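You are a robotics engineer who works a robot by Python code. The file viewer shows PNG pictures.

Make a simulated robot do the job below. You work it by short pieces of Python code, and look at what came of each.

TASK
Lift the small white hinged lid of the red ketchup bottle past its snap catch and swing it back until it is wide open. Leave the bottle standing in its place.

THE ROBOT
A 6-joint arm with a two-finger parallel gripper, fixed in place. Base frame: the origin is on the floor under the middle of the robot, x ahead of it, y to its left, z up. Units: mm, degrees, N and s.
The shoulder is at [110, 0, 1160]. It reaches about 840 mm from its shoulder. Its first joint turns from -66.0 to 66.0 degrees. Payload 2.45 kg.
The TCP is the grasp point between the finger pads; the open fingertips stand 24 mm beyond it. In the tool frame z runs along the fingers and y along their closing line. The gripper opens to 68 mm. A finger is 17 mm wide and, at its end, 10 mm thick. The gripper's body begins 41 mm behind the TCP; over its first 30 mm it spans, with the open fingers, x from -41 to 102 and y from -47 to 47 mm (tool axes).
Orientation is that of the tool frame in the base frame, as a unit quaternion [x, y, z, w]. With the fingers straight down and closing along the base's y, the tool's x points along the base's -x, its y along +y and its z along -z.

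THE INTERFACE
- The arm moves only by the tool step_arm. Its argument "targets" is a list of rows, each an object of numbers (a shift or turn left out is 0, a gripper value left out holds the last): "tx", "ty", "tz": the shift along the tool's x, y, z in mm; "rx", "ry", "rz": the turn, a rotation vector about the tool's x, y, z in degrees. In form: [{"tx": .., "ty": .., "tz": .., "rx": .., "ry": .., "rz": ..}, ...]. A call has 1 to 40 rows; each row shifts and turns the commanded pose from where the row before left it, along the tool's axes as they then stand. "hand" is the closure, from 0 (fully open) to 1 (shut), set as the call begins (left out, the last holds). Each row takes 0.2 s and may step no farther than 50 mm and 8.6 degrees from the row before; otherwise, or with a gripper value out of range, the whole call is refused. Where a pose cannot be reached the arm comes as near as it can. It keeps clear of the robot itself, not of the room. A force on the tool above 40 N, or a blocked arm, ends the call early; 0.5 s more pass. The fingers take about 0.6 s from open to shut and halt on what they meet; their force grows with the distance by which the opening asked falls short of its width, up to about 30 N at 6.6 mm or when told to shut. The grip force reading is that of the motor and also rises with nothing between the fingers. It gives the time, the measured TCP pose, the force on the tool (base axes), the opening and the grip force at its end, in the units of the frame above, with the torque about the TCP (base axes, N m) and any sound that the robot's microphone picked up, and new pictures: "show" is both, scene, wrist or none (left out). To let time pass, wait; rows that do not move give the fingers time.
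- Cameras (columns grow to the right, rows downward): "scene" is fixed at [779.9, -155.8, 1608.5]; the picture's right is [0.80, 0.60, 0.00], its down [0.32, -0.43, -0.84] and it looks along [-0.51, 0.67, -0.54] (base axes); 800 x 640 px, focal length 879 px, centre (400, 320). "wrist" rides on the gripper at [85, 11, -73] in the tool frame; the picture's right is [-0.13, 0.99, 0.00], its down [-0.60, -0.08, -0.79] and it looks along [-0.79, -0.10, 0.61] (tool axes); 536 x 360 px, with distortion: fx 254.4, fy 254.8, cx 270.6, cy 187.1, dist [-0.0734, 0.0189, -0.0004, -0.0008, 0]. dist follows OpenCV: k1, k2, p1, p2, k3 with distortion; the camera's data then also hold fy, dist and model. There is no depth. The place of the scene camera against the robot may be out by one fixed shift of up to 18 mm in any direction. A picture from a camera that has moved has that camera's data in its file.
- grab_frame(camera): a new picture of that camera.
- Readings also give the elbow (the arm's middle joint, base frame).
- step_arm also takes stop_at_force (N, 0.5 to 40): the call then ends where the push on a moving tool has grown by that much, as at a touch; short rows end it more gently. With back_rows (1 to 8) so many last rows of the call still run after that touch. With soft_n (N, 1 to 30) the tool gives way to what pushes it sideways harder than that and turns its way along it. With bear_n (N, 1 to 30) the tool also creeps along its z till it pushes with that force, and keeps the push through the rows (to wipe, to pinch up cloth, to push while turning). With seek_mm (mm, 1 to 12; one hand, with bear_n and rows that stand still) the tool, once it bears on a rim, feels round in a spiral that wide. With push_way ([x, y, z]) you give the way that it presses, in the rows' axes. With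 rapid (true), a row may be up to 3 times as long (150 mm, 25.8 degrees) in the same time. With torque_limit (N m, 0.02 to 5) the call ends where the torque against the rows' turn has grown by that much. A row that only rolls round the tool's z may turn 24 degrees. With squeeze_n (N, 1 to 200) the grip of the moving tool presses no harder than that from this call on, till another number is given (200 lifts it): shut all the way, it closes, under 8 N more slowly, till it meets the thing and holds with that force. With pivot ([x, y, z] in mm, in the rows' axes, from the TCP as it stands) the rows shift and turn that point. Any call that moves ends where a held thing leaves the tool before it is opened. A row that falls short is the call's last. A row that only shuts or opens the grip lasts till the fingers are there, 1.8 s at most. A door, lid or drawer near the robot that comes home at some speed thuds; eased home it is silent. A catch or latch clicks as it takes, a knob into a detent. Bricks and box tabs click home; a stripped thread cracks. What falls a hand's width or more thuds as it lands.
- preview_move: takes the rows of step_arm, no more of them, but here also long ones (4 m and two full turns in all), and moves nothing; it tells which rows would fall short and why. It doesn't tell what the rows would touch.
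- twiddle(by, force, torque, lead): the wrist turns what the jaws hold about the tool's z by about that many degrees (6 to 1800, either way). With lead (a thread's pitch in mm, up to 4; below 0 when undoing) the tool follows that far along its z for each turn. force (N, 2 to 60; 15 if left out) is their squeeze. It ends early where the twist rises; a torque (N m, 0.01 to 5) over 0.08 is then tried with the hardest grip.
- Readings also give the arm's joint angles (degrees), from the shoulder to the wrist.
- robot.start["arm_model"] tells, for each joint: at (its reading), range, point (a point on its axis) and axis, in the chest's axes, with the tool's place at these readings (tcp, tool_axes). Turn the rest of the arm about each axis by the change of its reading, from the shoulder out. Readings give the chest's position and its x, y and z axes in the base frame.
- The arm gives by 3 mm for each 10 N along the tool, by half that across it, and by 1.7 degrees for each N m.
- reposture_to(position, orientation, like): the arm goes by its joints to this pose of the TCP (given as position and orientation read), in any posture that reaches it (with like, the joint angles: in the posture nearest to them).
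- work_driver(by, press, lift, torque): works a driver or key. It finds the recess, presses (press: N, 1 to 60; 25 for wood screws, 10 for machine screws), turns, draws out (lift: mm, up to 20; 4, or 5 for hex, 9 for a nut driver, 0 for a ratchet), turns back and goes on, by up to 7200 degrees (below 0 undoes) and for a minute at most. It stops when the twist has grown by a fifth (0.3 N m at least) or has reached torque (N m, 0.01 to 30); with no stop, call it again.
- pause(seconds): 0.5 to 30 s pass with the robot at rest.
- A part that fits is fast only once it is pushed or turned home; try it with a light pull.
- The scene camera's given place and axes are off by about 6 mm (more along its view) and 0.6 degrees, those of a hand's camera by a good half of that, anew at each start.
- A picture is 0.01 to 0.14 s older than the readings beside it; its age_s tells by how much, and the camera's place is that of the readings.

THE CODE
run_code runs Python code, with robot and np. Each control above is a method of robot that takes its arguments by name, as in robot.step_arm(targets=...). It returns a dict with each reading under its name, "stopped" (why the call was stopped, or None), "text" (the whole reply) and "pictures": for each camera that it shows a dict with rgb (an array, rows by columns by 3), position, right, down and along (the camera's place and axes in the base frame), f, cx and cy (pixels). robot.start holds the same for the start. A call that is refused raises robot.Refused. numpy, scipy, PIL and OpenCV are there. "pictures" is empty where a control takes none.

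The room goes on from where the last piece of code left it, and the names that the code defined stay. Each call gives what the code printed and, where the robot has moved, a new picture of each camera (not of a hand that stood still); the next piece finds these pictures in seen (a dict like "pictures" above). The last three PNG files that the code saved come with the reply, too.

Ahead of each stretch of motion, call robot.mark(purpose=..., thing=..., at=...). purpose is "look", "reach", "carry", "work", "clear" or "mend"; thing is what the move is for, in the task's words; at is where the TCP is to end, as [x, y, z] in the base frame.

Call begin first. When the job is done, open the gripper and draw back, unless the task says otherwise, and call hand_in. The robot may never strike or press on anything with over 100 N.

Request:
begin()

```text
The code runs in /workdir/runs/start0.
clock: 0.0
position: [333.2, 314.8, 1293.5]
orientation: [0.0, 1.0, 0.001, 0.001]
contact_force: [0.4, -0.2, -0.5]
torque: [-0.02, 0.01, 0.01]
width: 67.9
gripper_force: 0.1
joint angles: [-54.6, 2.4, 0.0, 93.2, 0.0, 84.4, 54.6]
elbow: [134.6, 33.8, 1477.0]
chest position: [109.2, -0.2, 1159.6]
chest axes: [[1.0, 0.0, 0.0], [0.0, 1.0, 0.0], [0.0, 0.0, 1.0]]
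at 0 s; pictures: scene, wrist
```

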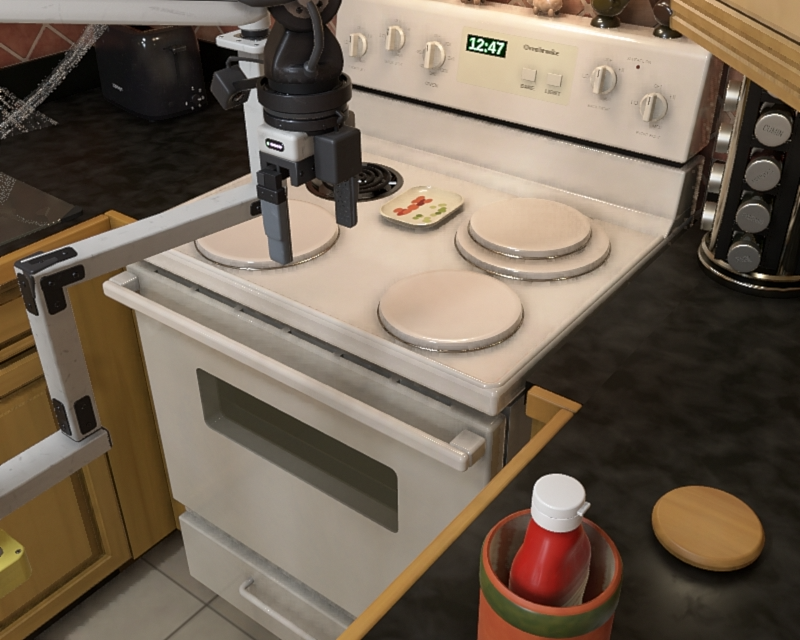

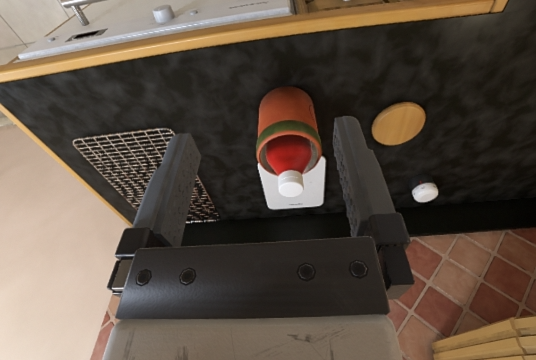

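```python
from PIL import Image
import json
s=robot.start
for k,v in s.items():
    if k!='pictures': print(k, v)
for c,p in s['pictures'].items():
    print(c,{k:v for k,v in p.items() if k!='rgb'})
sc=s['pictures']['scene']; wr=s['pictures']['wrist']
Image.fromarray(sc['rgb']).crop((460,450,660,640)).resize((1000,950),Image.BICUBIC).save('a.png')
Image.fromarray(wr['rgb']).crop((230,70,360,220)).resize((910,1050),Image.BICUBIC).save('b.png')
```

```text
stopped None
text clock: 0.0
position: [333.2, 314.8, 1293.5]
orientation: [0.0, 1.0, 0.001, 0.001]
contact_force: [0.4, -0.2, -0.5]
torque: [-0.02, 0.01, 0.01]
width: 67.9
gripper_force: 0.1
joint angles: [-54.6, 2.4, 0.0, 93.2, 0.0, 84.4, 54.6]
elbow: [134.6, 33.8, 1477.0]
chest position: [109.2, -0.2, 1159.6]
chest axes: [[1.0, 0.0, 0.0], [0.0, 1.0, 0.0], [0.0, 0.0, 1.0]]
clock 0.0
position [333.2, 314.8, 1293.5]
orientation [0.0, 1.0, 0.001, 0.001]
contact_force [0.4, -0.2, -0.5]
torque [-0.02, 0.01, 0.01]
width 67.9
gripper_force 0.1
joint angles [-54.6, 2.4, 0.0, 93.2, 0.0, 84.4, 54.6]
elbow [134.6, 33.8, 1477.0]
chest position [109.2, -0.2, 1159.6]
chest axes [[1.0, 0.0, 0.0], [0.0, 1.0, 0.0], [0.0, 0.0, 1.0]]
arm_model {'at': [-54.57, 2.37, 0.0, 93.22, 0.03, 84.36, 54.56], 'range': [[-64.0, 64.0], [-18.0, 155.0], [0.0, 0.0], [2.0, 147.0], [-164.0, 164.0], [-115.0, 115.0], [-172.0, 172.0]], 'point': [[0.0, 0.0, -118.0], [0.0, 0.0, 0.0], [2.3, 3.2, 95.0], [24.2, 34.0, 315.3], [89.2, 125.3, 333.2], [223.8, 314.6, 310.5], [223.8, 314.7, 244.5]], 'axis': [[0.0, 0.0, -1.0], [-0.8148, 0.5797, 0.0], [0.0, 0.0, 0.0], [-0.8148, 0.5797, 0.0], [0.5769, 0.811, -0.0973], [-0.8148, 0.5797, 0.0006], [0.0001, 0.0011, -1.0]], 'slides': [False, False, False, False, False, False, False], 'tcp': [223.8, 314.8, 133.5], 'tool_axes':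 [[-1.0, -0.0001, -0.0001], [-0.0001, 1.0, 0.0011], [0.0001, 0.0011, -1.0]]}
scene {'position': array([ 779.9, -155.8, 1608.5]), 'right': array([0.797, 0.604, 0.   ]), 'down': array([ 0.3244, -0.4281, -0.8435]), 'along': array([-0.5094,  0.6723, -0.5371]), 'f': 879.2, 'cx': 400.0, 'cy': 320.0, 'age_s': 0.082}
wrist {'position': array([ 249.8,  324.2, 1366.8]), 'right': array([0.1281, 0.9917, 0.002 ]), 'down': array([ 0.6037, -0.0796,  0.7932]), 'along': array([ 0.7868, -0.1004, -0.609 ]), 'f': 254.4, 'cx': 270.6, 'cy': 187.1, 'fy': 254.8, 'dist': array([-0.0734,  0.0189, -0.0004, -0.0008,  0.    ]), 'model': 'radial', 'age_s': 0.093}
at 0 s; pictures: a.png, b.png
```

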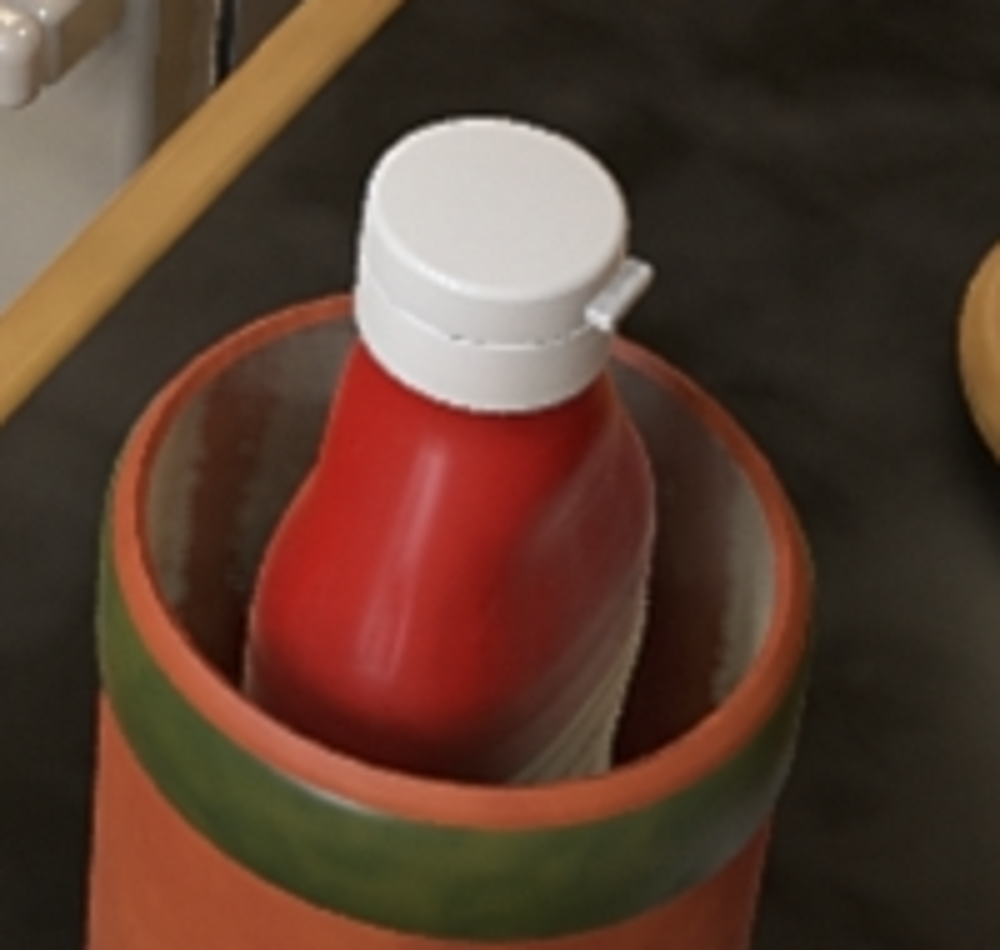

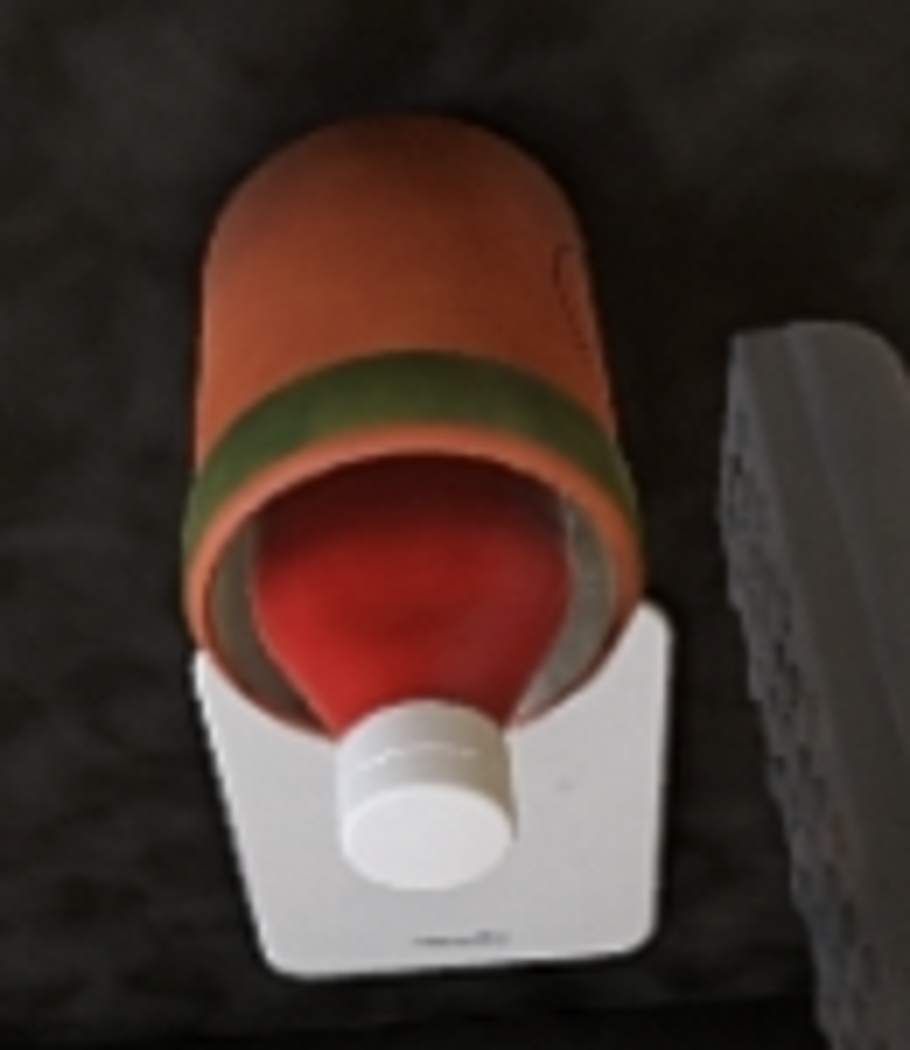

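```python
import cv2
from scipy.spatial.transform import Rotation as R
def ray(p,u,v):
    if 'dist' in p:
        K=np.array([[p['f'],0,p['cx']],[0,p['fy'],p['cy']],[0,0,1]])
        x,y=cv2.undistortPoints(np.array([[[u,v]]],float),K,np.array(p['dist'])).ravel()
    else:
        x=(u-p['cx'])/p['f'];y=(v-p['cy'])/p['f']
    d=x*p['right']+y*p['down']+p['along']
    return np.array(p['position']),d/np.linalg.norm(d)
def proj(p,X):
    X=np.atleast_2d(X)-p['position']
    c=np.stack([X@p['right'],X@p['down'],X@p['along']],1)
    if 'dist' in p:
        K=np.array([[p['f'],0,p['cx']],[0,p['fy'],p['cy']],[0,0,1]])
        return cv2.projectPoints(c,np.zeros(3),np.zeros(3),K,np.array(p['dist']))[0].reshape(-1,2)
    return np.stack([p['cx']+p['f']*c[:,0]/c[:,2],p['cy']+p['f']*c[:,1]/c[:,2]],1)
def tri(rs):
    A=sum(np.eye(3)-np.outer(d,d) for o,d in rs);b=sum((np.eye(3)-np.outer(d,d))@o for o,d in rs)
    X=np.linalg.solve(A,b)
    return X,[np.linalg.norm(np.cross(X-o,d)) for o,d in rs]
def onz(p,u,v,z):
    o,d=ray(p,u,v);return o+d*(z-o[2])/d[2]
A=lambda x,y:(460+x/5-.5,450+y/5-.5)
B=lambda x,y:(230+x/7-.5,70+y/7-.5)
X,e=tri([ray(sc,*A(497,207)),ray(wr,*B(427,836))]);print(X,e)
z=X[2]
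for q in [(368,200),(627,215),(485,118),(510,297)]: print(onz(sc,*A(*q),z))
for q in [(342,836),(512,836),(427,783),(427,889)]: print(onz(wr,*B(*q),z))
print('hinge',[onz(sc,*A(*q),z-10) for q in [(600,318),(645,268)]])
X,e=tri([ray(sc,*A(460,555)),ray(wr,*B(415,590))]);print(X,e)
z=X[2]
for q in [(112,520),(812,590),(500,828)]: print(onz(sc,*A(*q),z))
for q in [(188,600),(642,580),(420,425)]: print(onz(wr,*B(*q),z))
print('wood lid',tri([ray(sc,708,524),ray(wr,399,124)]))
Image.fromarray(sc['rgb']).resize((1600,1280),Image.BICUBIC).save('a.png')
Image.fromarray(wr['rgb']).rotate(180).resize((1608,1080),Image.BICUBIC).save('b.png')
```

```text
[ 571.84903402  317.81002153 1127.83931289] [np.float64(4.055815339926442), np.float64(4.0558153399265)]
[ 555.81937073  312.14397496 1127.83931289]
[ 589.61887414  333.57283907 1127.83931289]
[ 561.31898329  339.81694038 1127.83931289]
[ 583.64188689  306.75366213 1127.83931289]
[ 564.73520209  296.18290069 1127.83931289]
[ 569.69985266  333.75825485 1127.83931289]
[ 548.42532524  316.20081136 1127.83931289]
[ 587.53466202  313.60172132 1127.83931289]
hinge [array([ 592.81231011,  320.753383  , 1117.83931289]), array([ 593.37037893,  334.77603201, 1117.83931289])]
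[ 572.49715698  318.89205099 1049.98475315] [np.float64(4.250956929639302), np.float64(4.250956929639425)]
[ 523.79924155  295.39564559 1049.98475315]
[ 623.47841334  352.00849162 1049.98475315]
[ 605.62901787  278.76257044 1049.98475315]
[ 564.60485065  258.91279244 1049.98475315]
[ 572.14329653  372.23074163 1049.98475315]
[ 516.04137433  320.75842581 1049.98475315]
wood lid (array([634.86801213, 564.70689141, 927.9885786 ]), [np.float64(5.848584908110572), np.float64(5.8485849081106345)])
at 0 s; pictures: a.png, b.png
```

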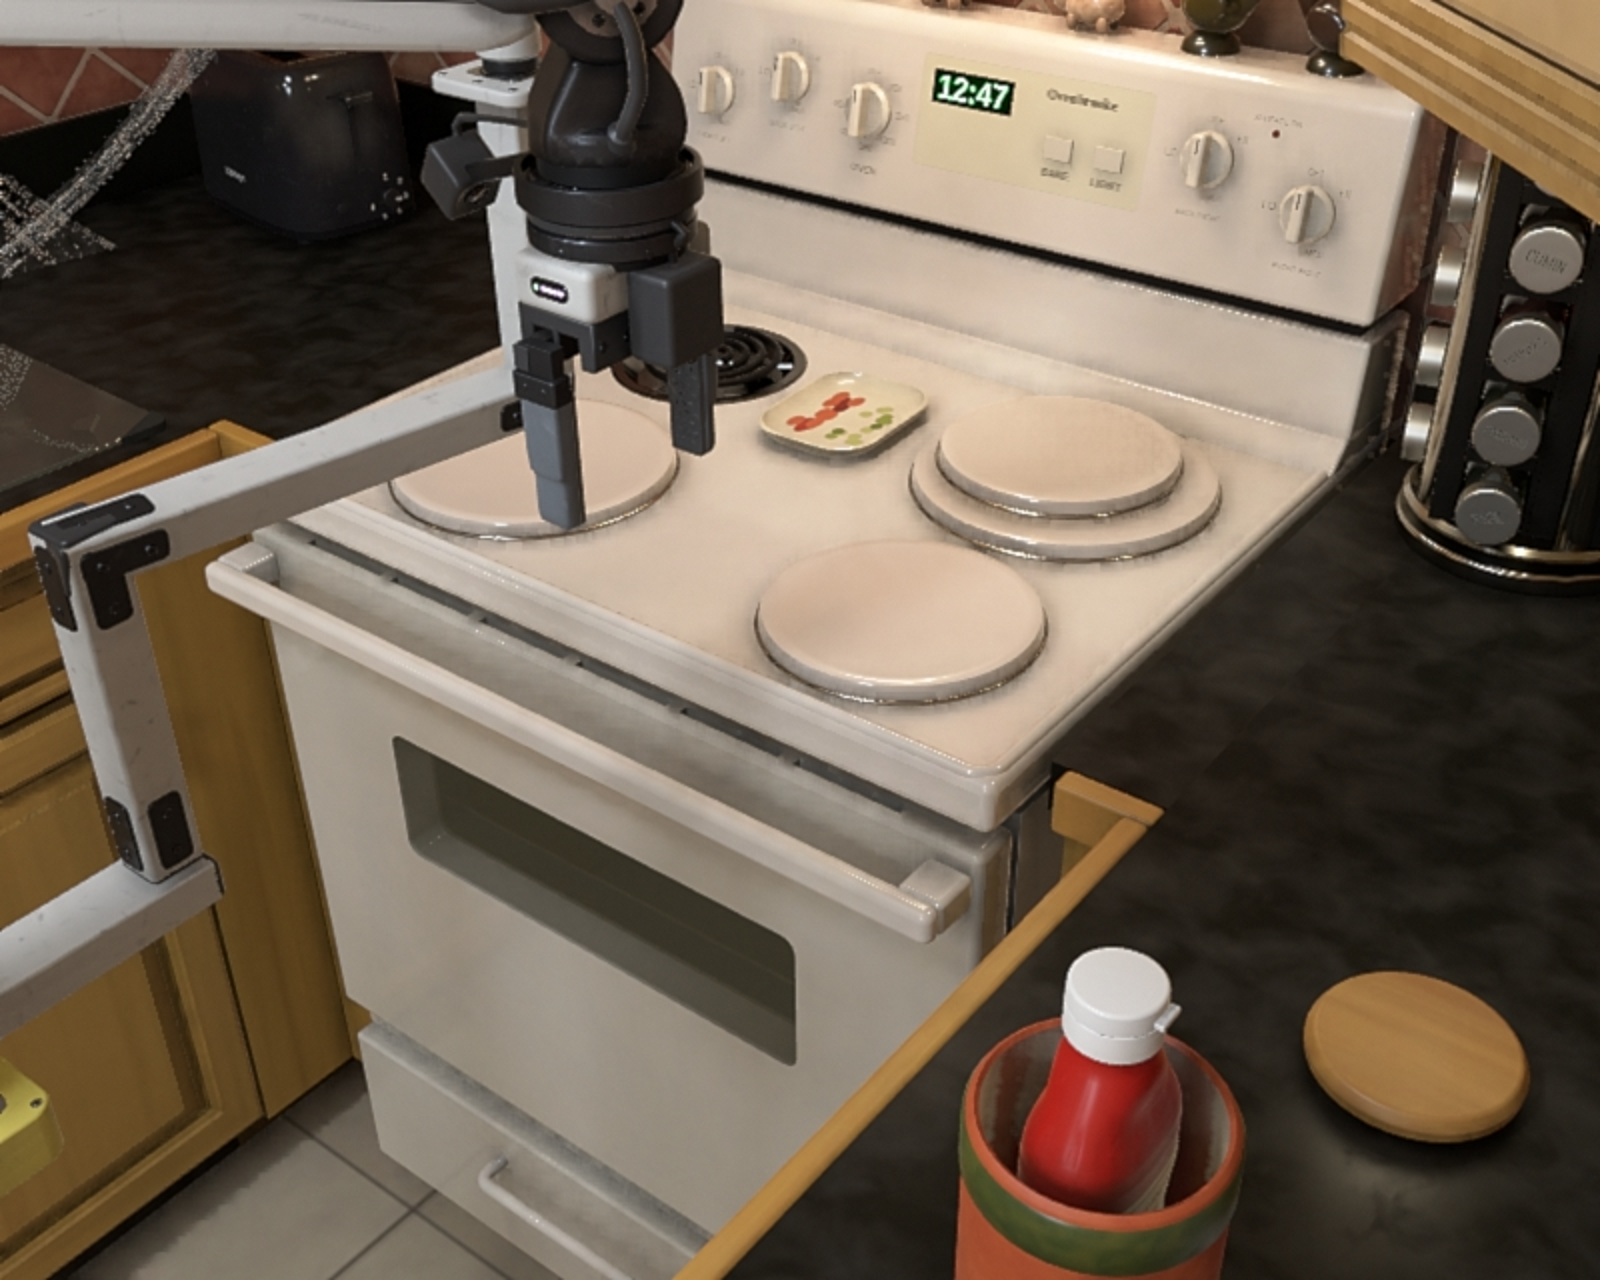

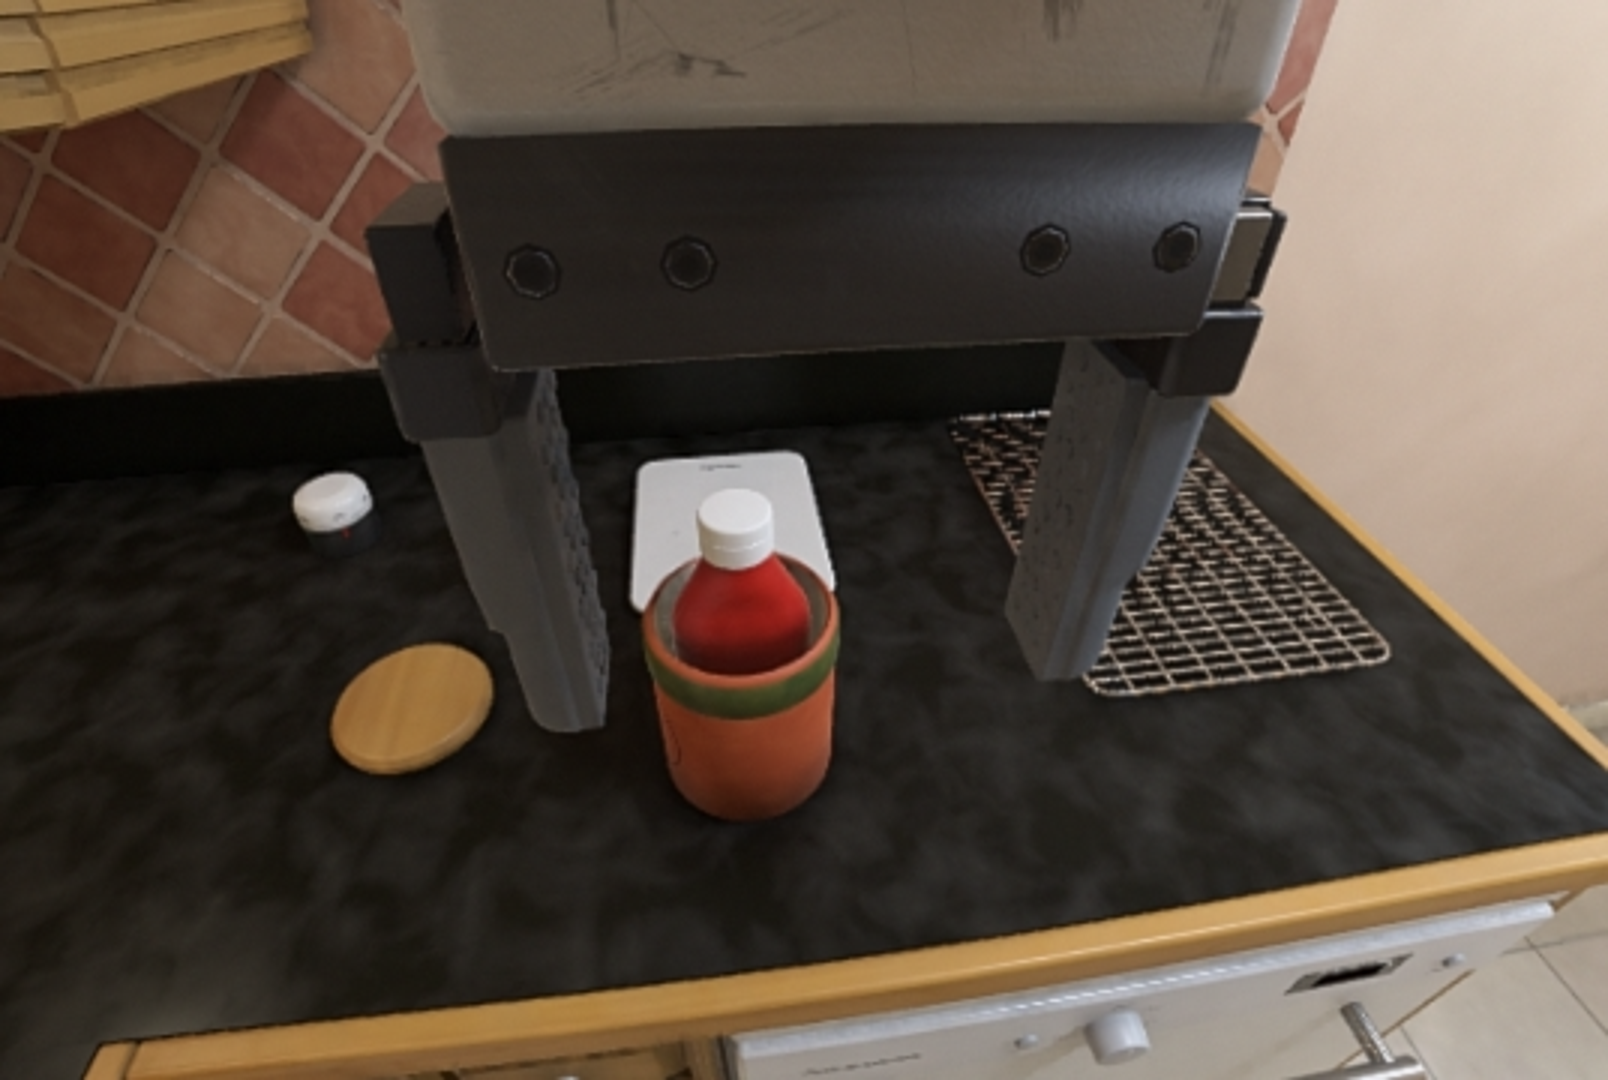

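```python
def avg(cam,n=8):
    ims=[]
    for i in range(n):
        r=robot.grab_frame(camera=cam); p=r['pictures'][cam]; ims.append(p['rgb'].astype(float))
    p=dict(p); p['rgb']=np.mean(ims,0); return p
def crop(p,box,k,name,lo=0,hi=255,pts=None):
    a=np.clip((np.asarray(p['rgb'],float)-lo)/(hi-lo)*255,0,255).astype(np.uint8)
    im=np.array(Image.fromarray(a).crop(box).resize(((box[2]-box[0])*k,(box[3]-box[1])*k),Image.LANCZOS))
    if pts is not None:
        for u,v in pts: cv2.circle(im,(int(round((u+.5-box[0])*k)),int(round((v+.5-box[1])*k))),1,(0,120,255),-1)
    Image.fromarray(im).save(name)
sc0=avg('scene');wr0=avg('wrist')
crop(sc0,(520,465,600,545),12,'a.png',100,240)
crop(wr0,(270,160,312,202),22,'b.png',110,230)
```

```text
at 0 s; pictures: a.png, b.png
```

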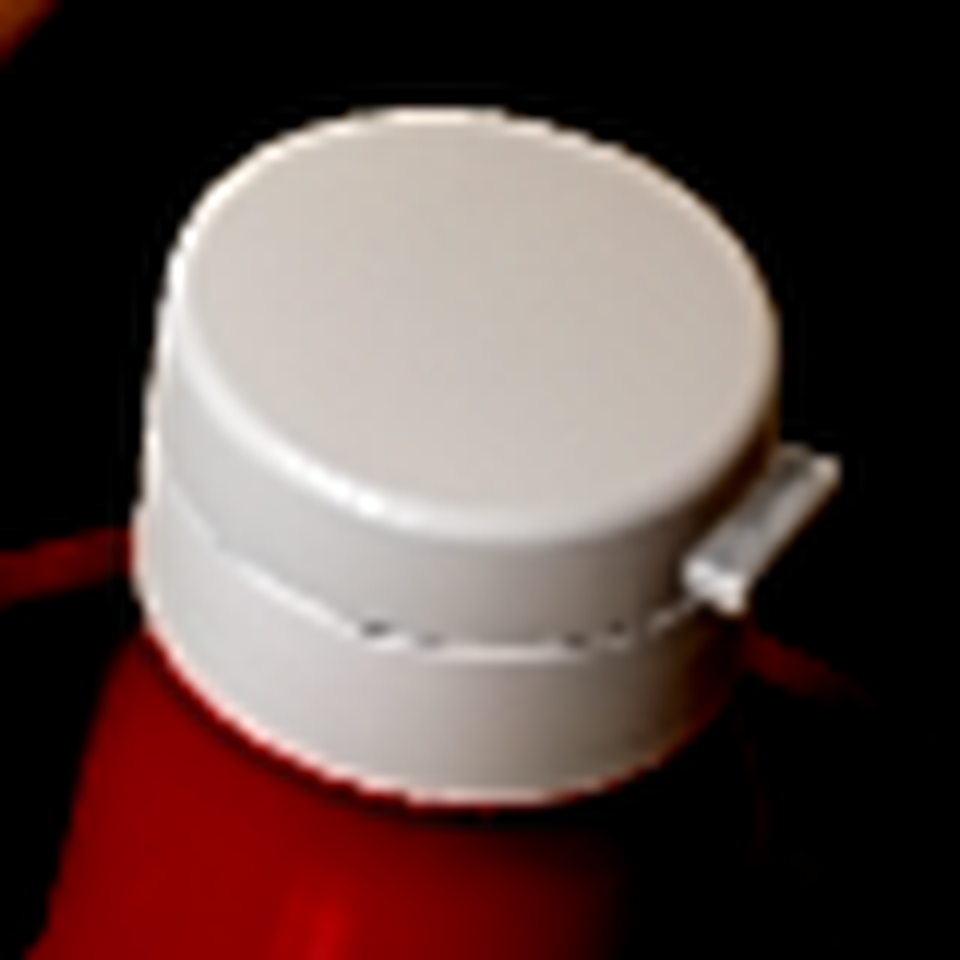

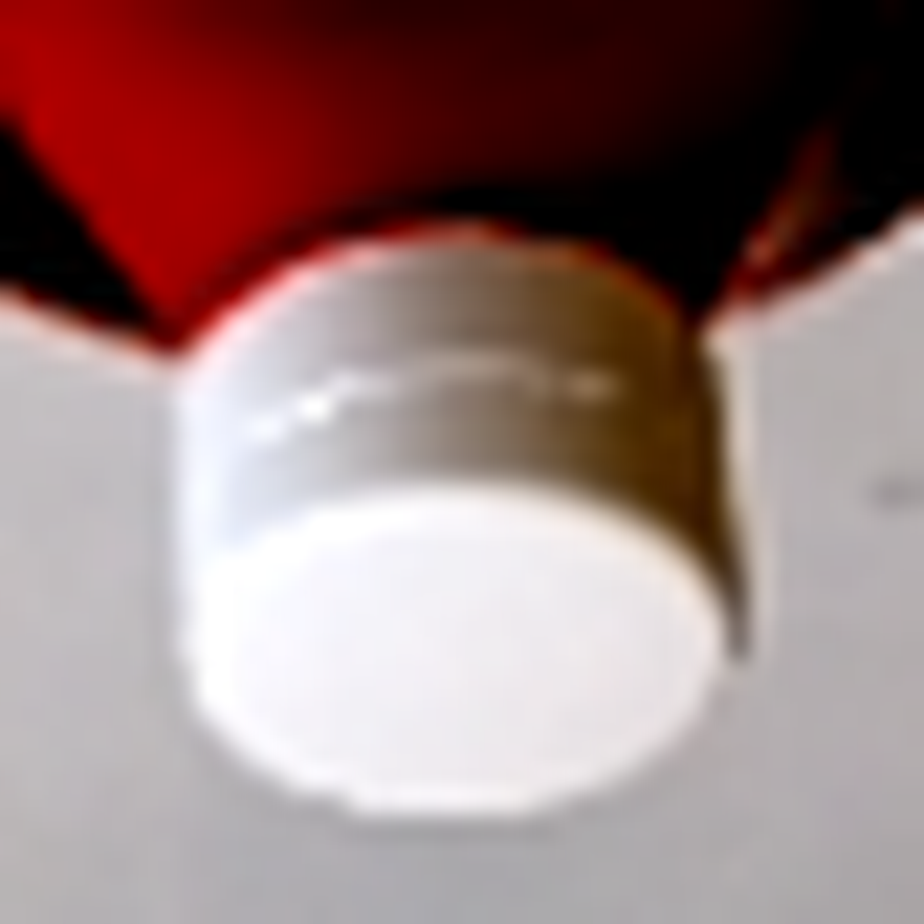

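```python
from scipy.optimize import least_squares
A=lambda x,y:(520+x/12-.5,465+y/12-.5)
top=[A(*q) for q in [(430,106),(300,132),(215,190),(600,140),(700,205),(760,280)]]
seam=[A(*q) for q in [(220,545),(375,630),(430,641),(575,641),(615,630),(670,608)]]
bot=[A(*q) for q in [(140,600),(200,685),(300,757),(400,793),(500,805),(600,790),(690,740)]]
def circ(c,r,z,n=720):
    t=np.linspace(0,2*np.pi,n);return np.stack([c[0]+r*np.cos(t),c[1]+r*np.sin(t),z+0*t],1)
def res(x):
    o=[]
    for pts,z in((top,1127.5),(seam,x[3]),(bot,x[4])):
        for q in pts:o.append(np.linalg.norm(onz(sc0,*q,z)[:2]-x[:2])-x[2])
    return o
f=least_squares(res,[572,322,19.5,1117,1103]);print(f.x,np.round(f.fun,2))
x=f.x
for dz in(0,1,2):
    h=[onz(sc0,*A(*q),x[3]+dz) for q in[(728,592),(822,465)]];m=(h[0]+h[1])/2-[*x[:2],0]
    print(h,np.degrees(np.arctan2(m[1],m[0])),np.hypot(*m[:2]))
crop(sc0,(520,465,600,545),12,'a.png',0,255,np.vstack([proj(sc0,circ(x,x[2],z,120)) for z in(1127.5,x[3],x[4])]))
# scene camera check against the gripper
def pose(r): return np.array(r['position']),R.from_quat(r['orientation'])
def fingers(r):
    P,Q=pose(r);w=r['width']/2;o=[]
    for sg in(-1,1):
        for xx in(-8.5,8.5):
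            for yy in(w,w+10):
                for zz in np.linspace(24,0,13):o.append([xx,sg*yy,zz])
        for yy in(w,w+10):
            for xx in np.linspace(-8.5,8.5,9):o.append([xx,sg*yy,24])
    return P+Q.apply(o)
crop(sc0,(245,170,375,275),8,'b.png',0,200,proj(sc0,fingers(s)))
crop(wr0,(120,90,420,260),4,'c.png',0,160,proj(wr0,fingers(s)))
```

```text
[ 572.55279119  323.37375722   19.70949707 1117.46634767 1103.5726954 ] [ 0.28 -0.1  -0.33  0.22 -0.21 -0.25  0.37  0.15 -0.05 -0.11 -0.22 -0.12
  0.37 -0.31 -0.36 -0.16  0.16  0.34  0.33]
[array([ 593.4464363 ,  320.72010855, 1117.46634767]), array([ 592.99220595,  334.76293227, 1117.46634767])] 11.933554861557525 21.123039908720607
[array([ 593.82615277,  319.74966568, 1118.46634767]), array([ 593.37284747,  333.7638909 , 1118.46634767])] 9.131541250203622 21.316866288197176
[array([ 594.20586924,  318.77922281, 1119.46634767]), array([ 593.75348898,  332.76484953, 1119.46634767])] 6.386448127021105 21.560688020904447
at 0 s; pictures: a.png, b.png, c.png
```

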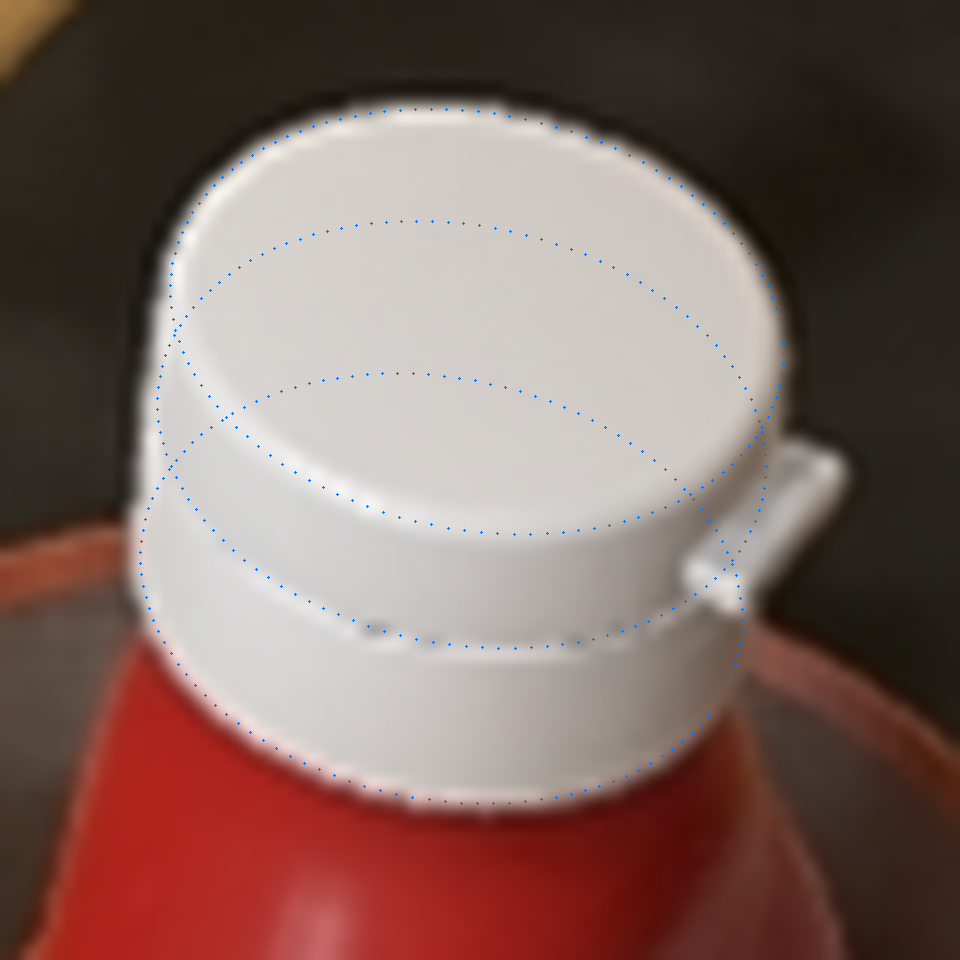

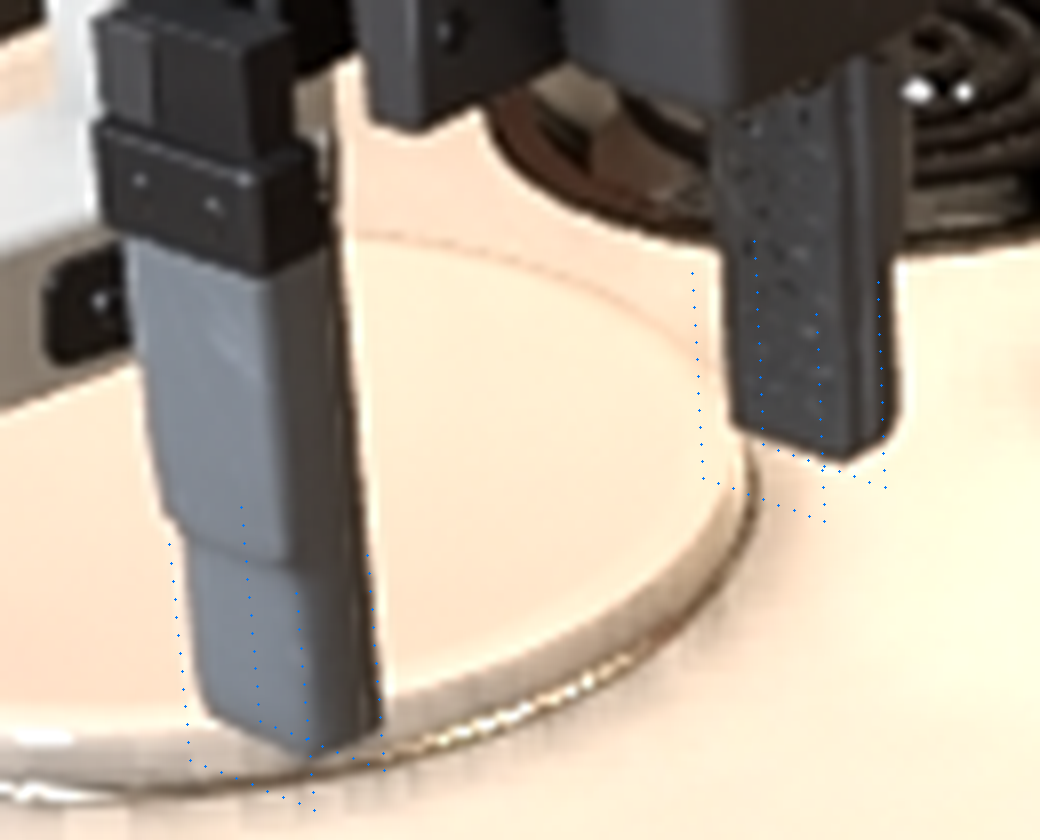

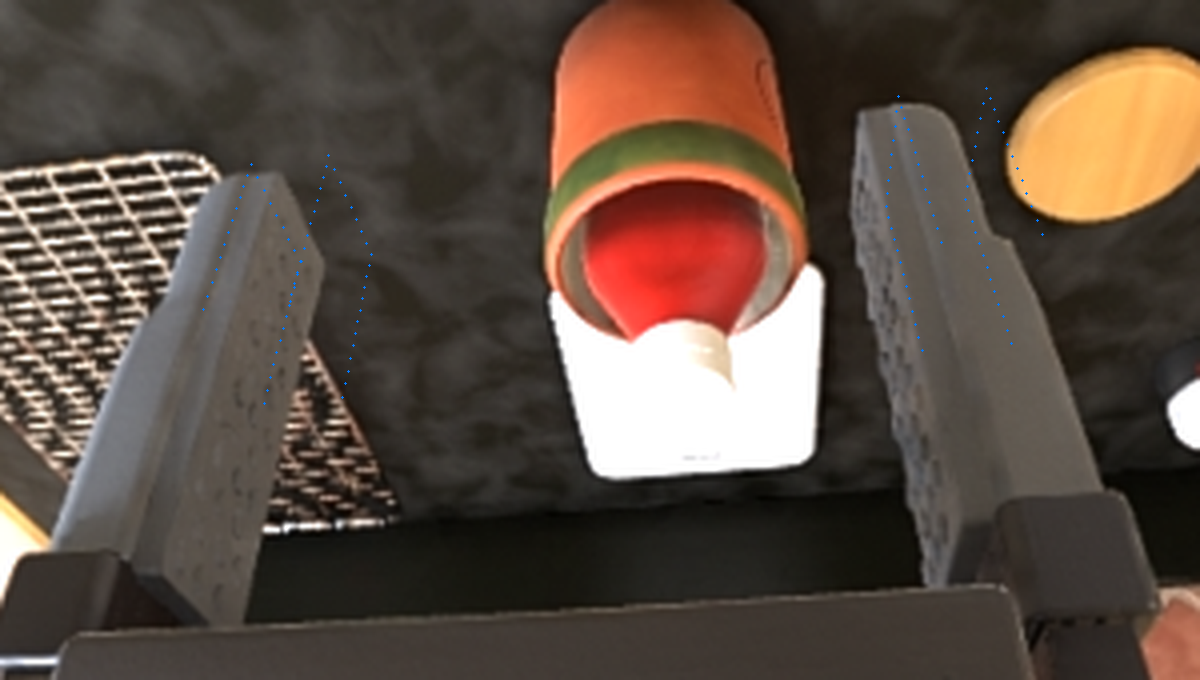

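```python
Q0=R.from_matrix(np.array([[-1,0,0],[0,1,0],[0,0,-1]]).T)
def ori(pitch,yaw=3): # pitch: from straight down toward +x
    return R.from_euler('z',yaw,degrees=True)*R.from_euler('y',-pitch,degrees=True)*Q0
def rows_for(P,Q,poses):
    out=[]
    for P2,Q2 in poses:
        t=Q.inv().apply(np.array(P2)-P);r=(Q.inv()*Q2).as_rotvec(degrees=True)
        out.append(dict(zip(['tx','ty','tz','rx','ry','rz'],map(float,[*t,*r]))));P,Q=np.array(P2,float),Q2
    return out
def line(P,Q,P2,Q2,n,ease=True):
    rv=(Q.inv()*Q2).as_rotvec();o=[]
    for i in range(1,n+1):
        a=i/n
        if ease:a=0.5*a+0.5*(3*a*a-2*a**3)
        o.append((P+(np.array(P2)-P)*a,Q*R.from_rotvec(rv*a)))
    return o
P,Q=pose(s)
P1,Q1=np.array([440,316,1205.]),ori(42)
P2,Q2=np.array([505,318,1150.]),ori(72)
H=np.array([593.5,321,1118.]);G=np.array([556,319,1135.])
ax=R.from_euler('z',3,degrees=True).apply([0,1,0])
sw=[(H+R.from_rotvec(ax*np.radians(a)).apply(G-H),R.from_rotvec(ax*np.radians(a))*Q2) for a in range(0,121,8)]
r=robot.preview_move(targets=rows_for(P,Q,[(P1,Q1),(P2,Q2)]+sw));print(r['text'])
```

```text
would fall short: row 15, 16, 17, 18 (row 15: joint 5 at its end (1 is at the shoulder); short by 6.0 mm and 6.0 degrees; no clear posture reaches the last pose from here)
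at 0 s; pictures: scene, wrist
```

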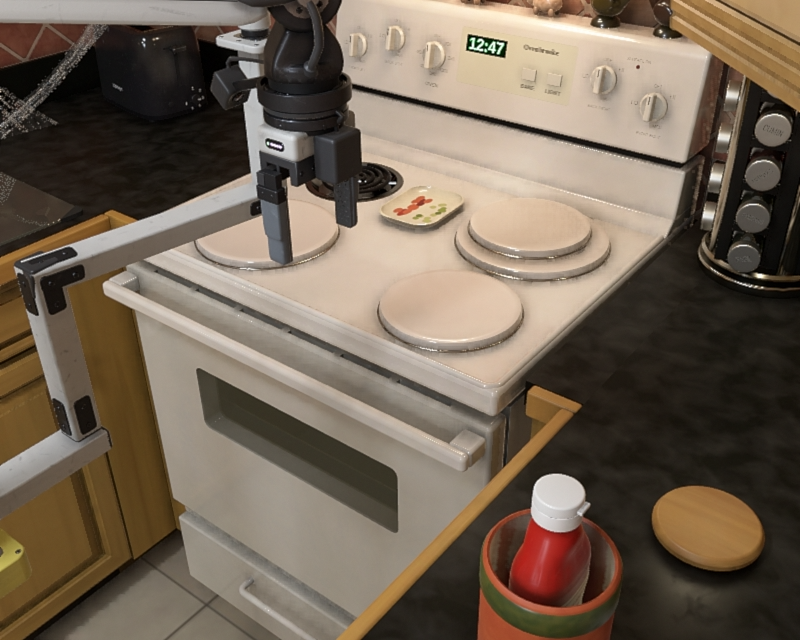

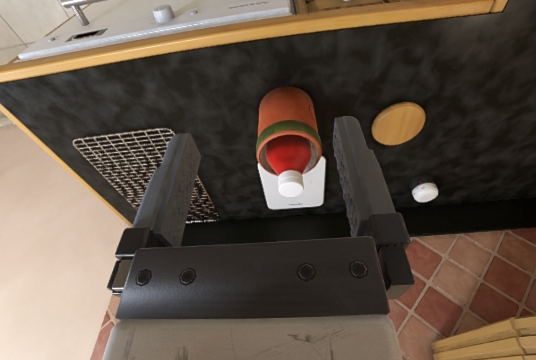

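```python
P1,Q1=np.array([478,318,1178.]),ori(52)
robot.mark(purpose='reach',thing='white hinged lid of the ketchup bottle',at=P1.tolist())
r1=robot.step_arm(targets=rows_for(P,Q,line(P,Q,P1,Q1,10)),show='none');print(r1['text'])
sc1=avg('scene',4);wr1=avg('wrist',4)
crop(wr1,(170,110,390,290),5,'a.png')
```

```text
clock: 2.5
position: [478.3, 317.7, 1179.6]
orientation: [-0.022, 0.899, 0.008, 0.438]
contact_force: [-0.7, 0.4, -0.2]
torque: [-0.01, 0.02, 0.03]
width: 67.9
gripper_force: 0.0
joint angles: [-53.6, 11.5, 0.0, 114.3, -71.1, 40.2, 102.8]
elbow: [164.3, 72.9, 1463.3]
joints allow a turn about the tool's z of: [70.0, -270.0]
chest position: [109.2, -0.2, 1159.6]
chest axes: [[1.0, 0.0, 0.0], [0.0, 1.0, 0.0], [0.0, 0.0, 1.0]]
at 3 s; pictures: scene, wrist, a.png
```

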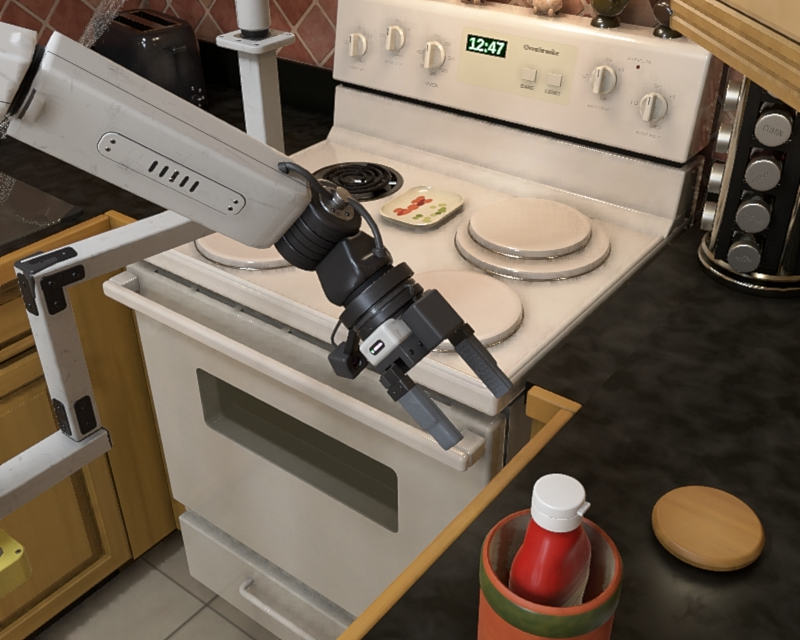

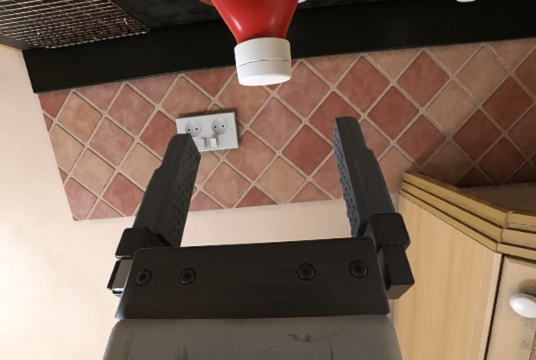

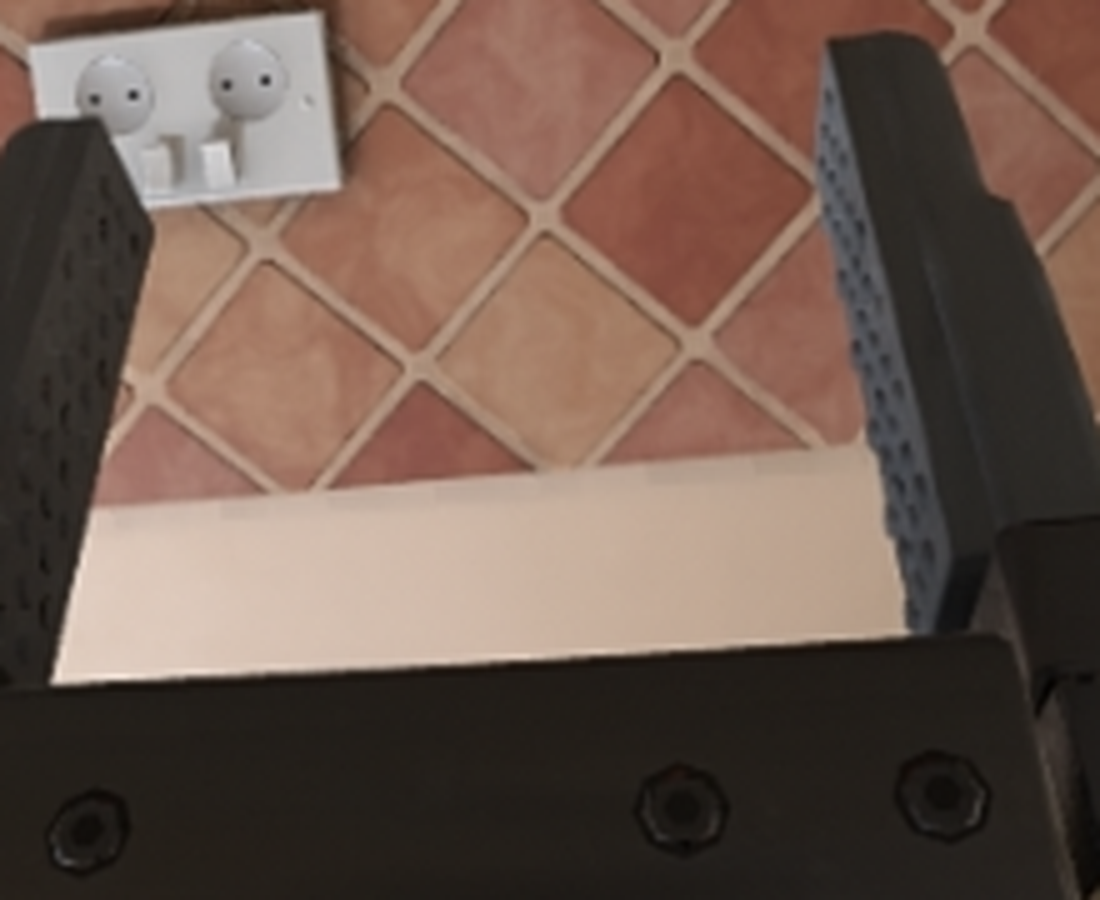

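```python
crop(wr1,(225,25,305,95),13,'a.png',90,240)
crop(sc1,(390,330,530,460),8,'b.png',0,200,proj(sc1,fingers(r1)))
crop(wr1,(140,100,400,260),5,'c.png',0,130)
print({k:v for k,v in wr1.items() if k!='rgb'})
```

```text
{'position': array([ 369. ,  321.8, 1155.7]), 'right': array([0.0304, 0.9946, 0.0991]), 'down': array([-0.2491, -0.0885,  0.9644]), 'along': array([ 0.968 , -0.054 ,  0.2451]), 'f': 254.4, 'cx': 270.6, 'cy': 187.1, 'fy': 254.8, 'dist': array([-0.0734,  0.0189, -0.0004, -0.0008,  0.    ]), 'model': 'radial', 'age_s': 0.076}
at 3 s; pictures: a.png, b.png, c.png
```

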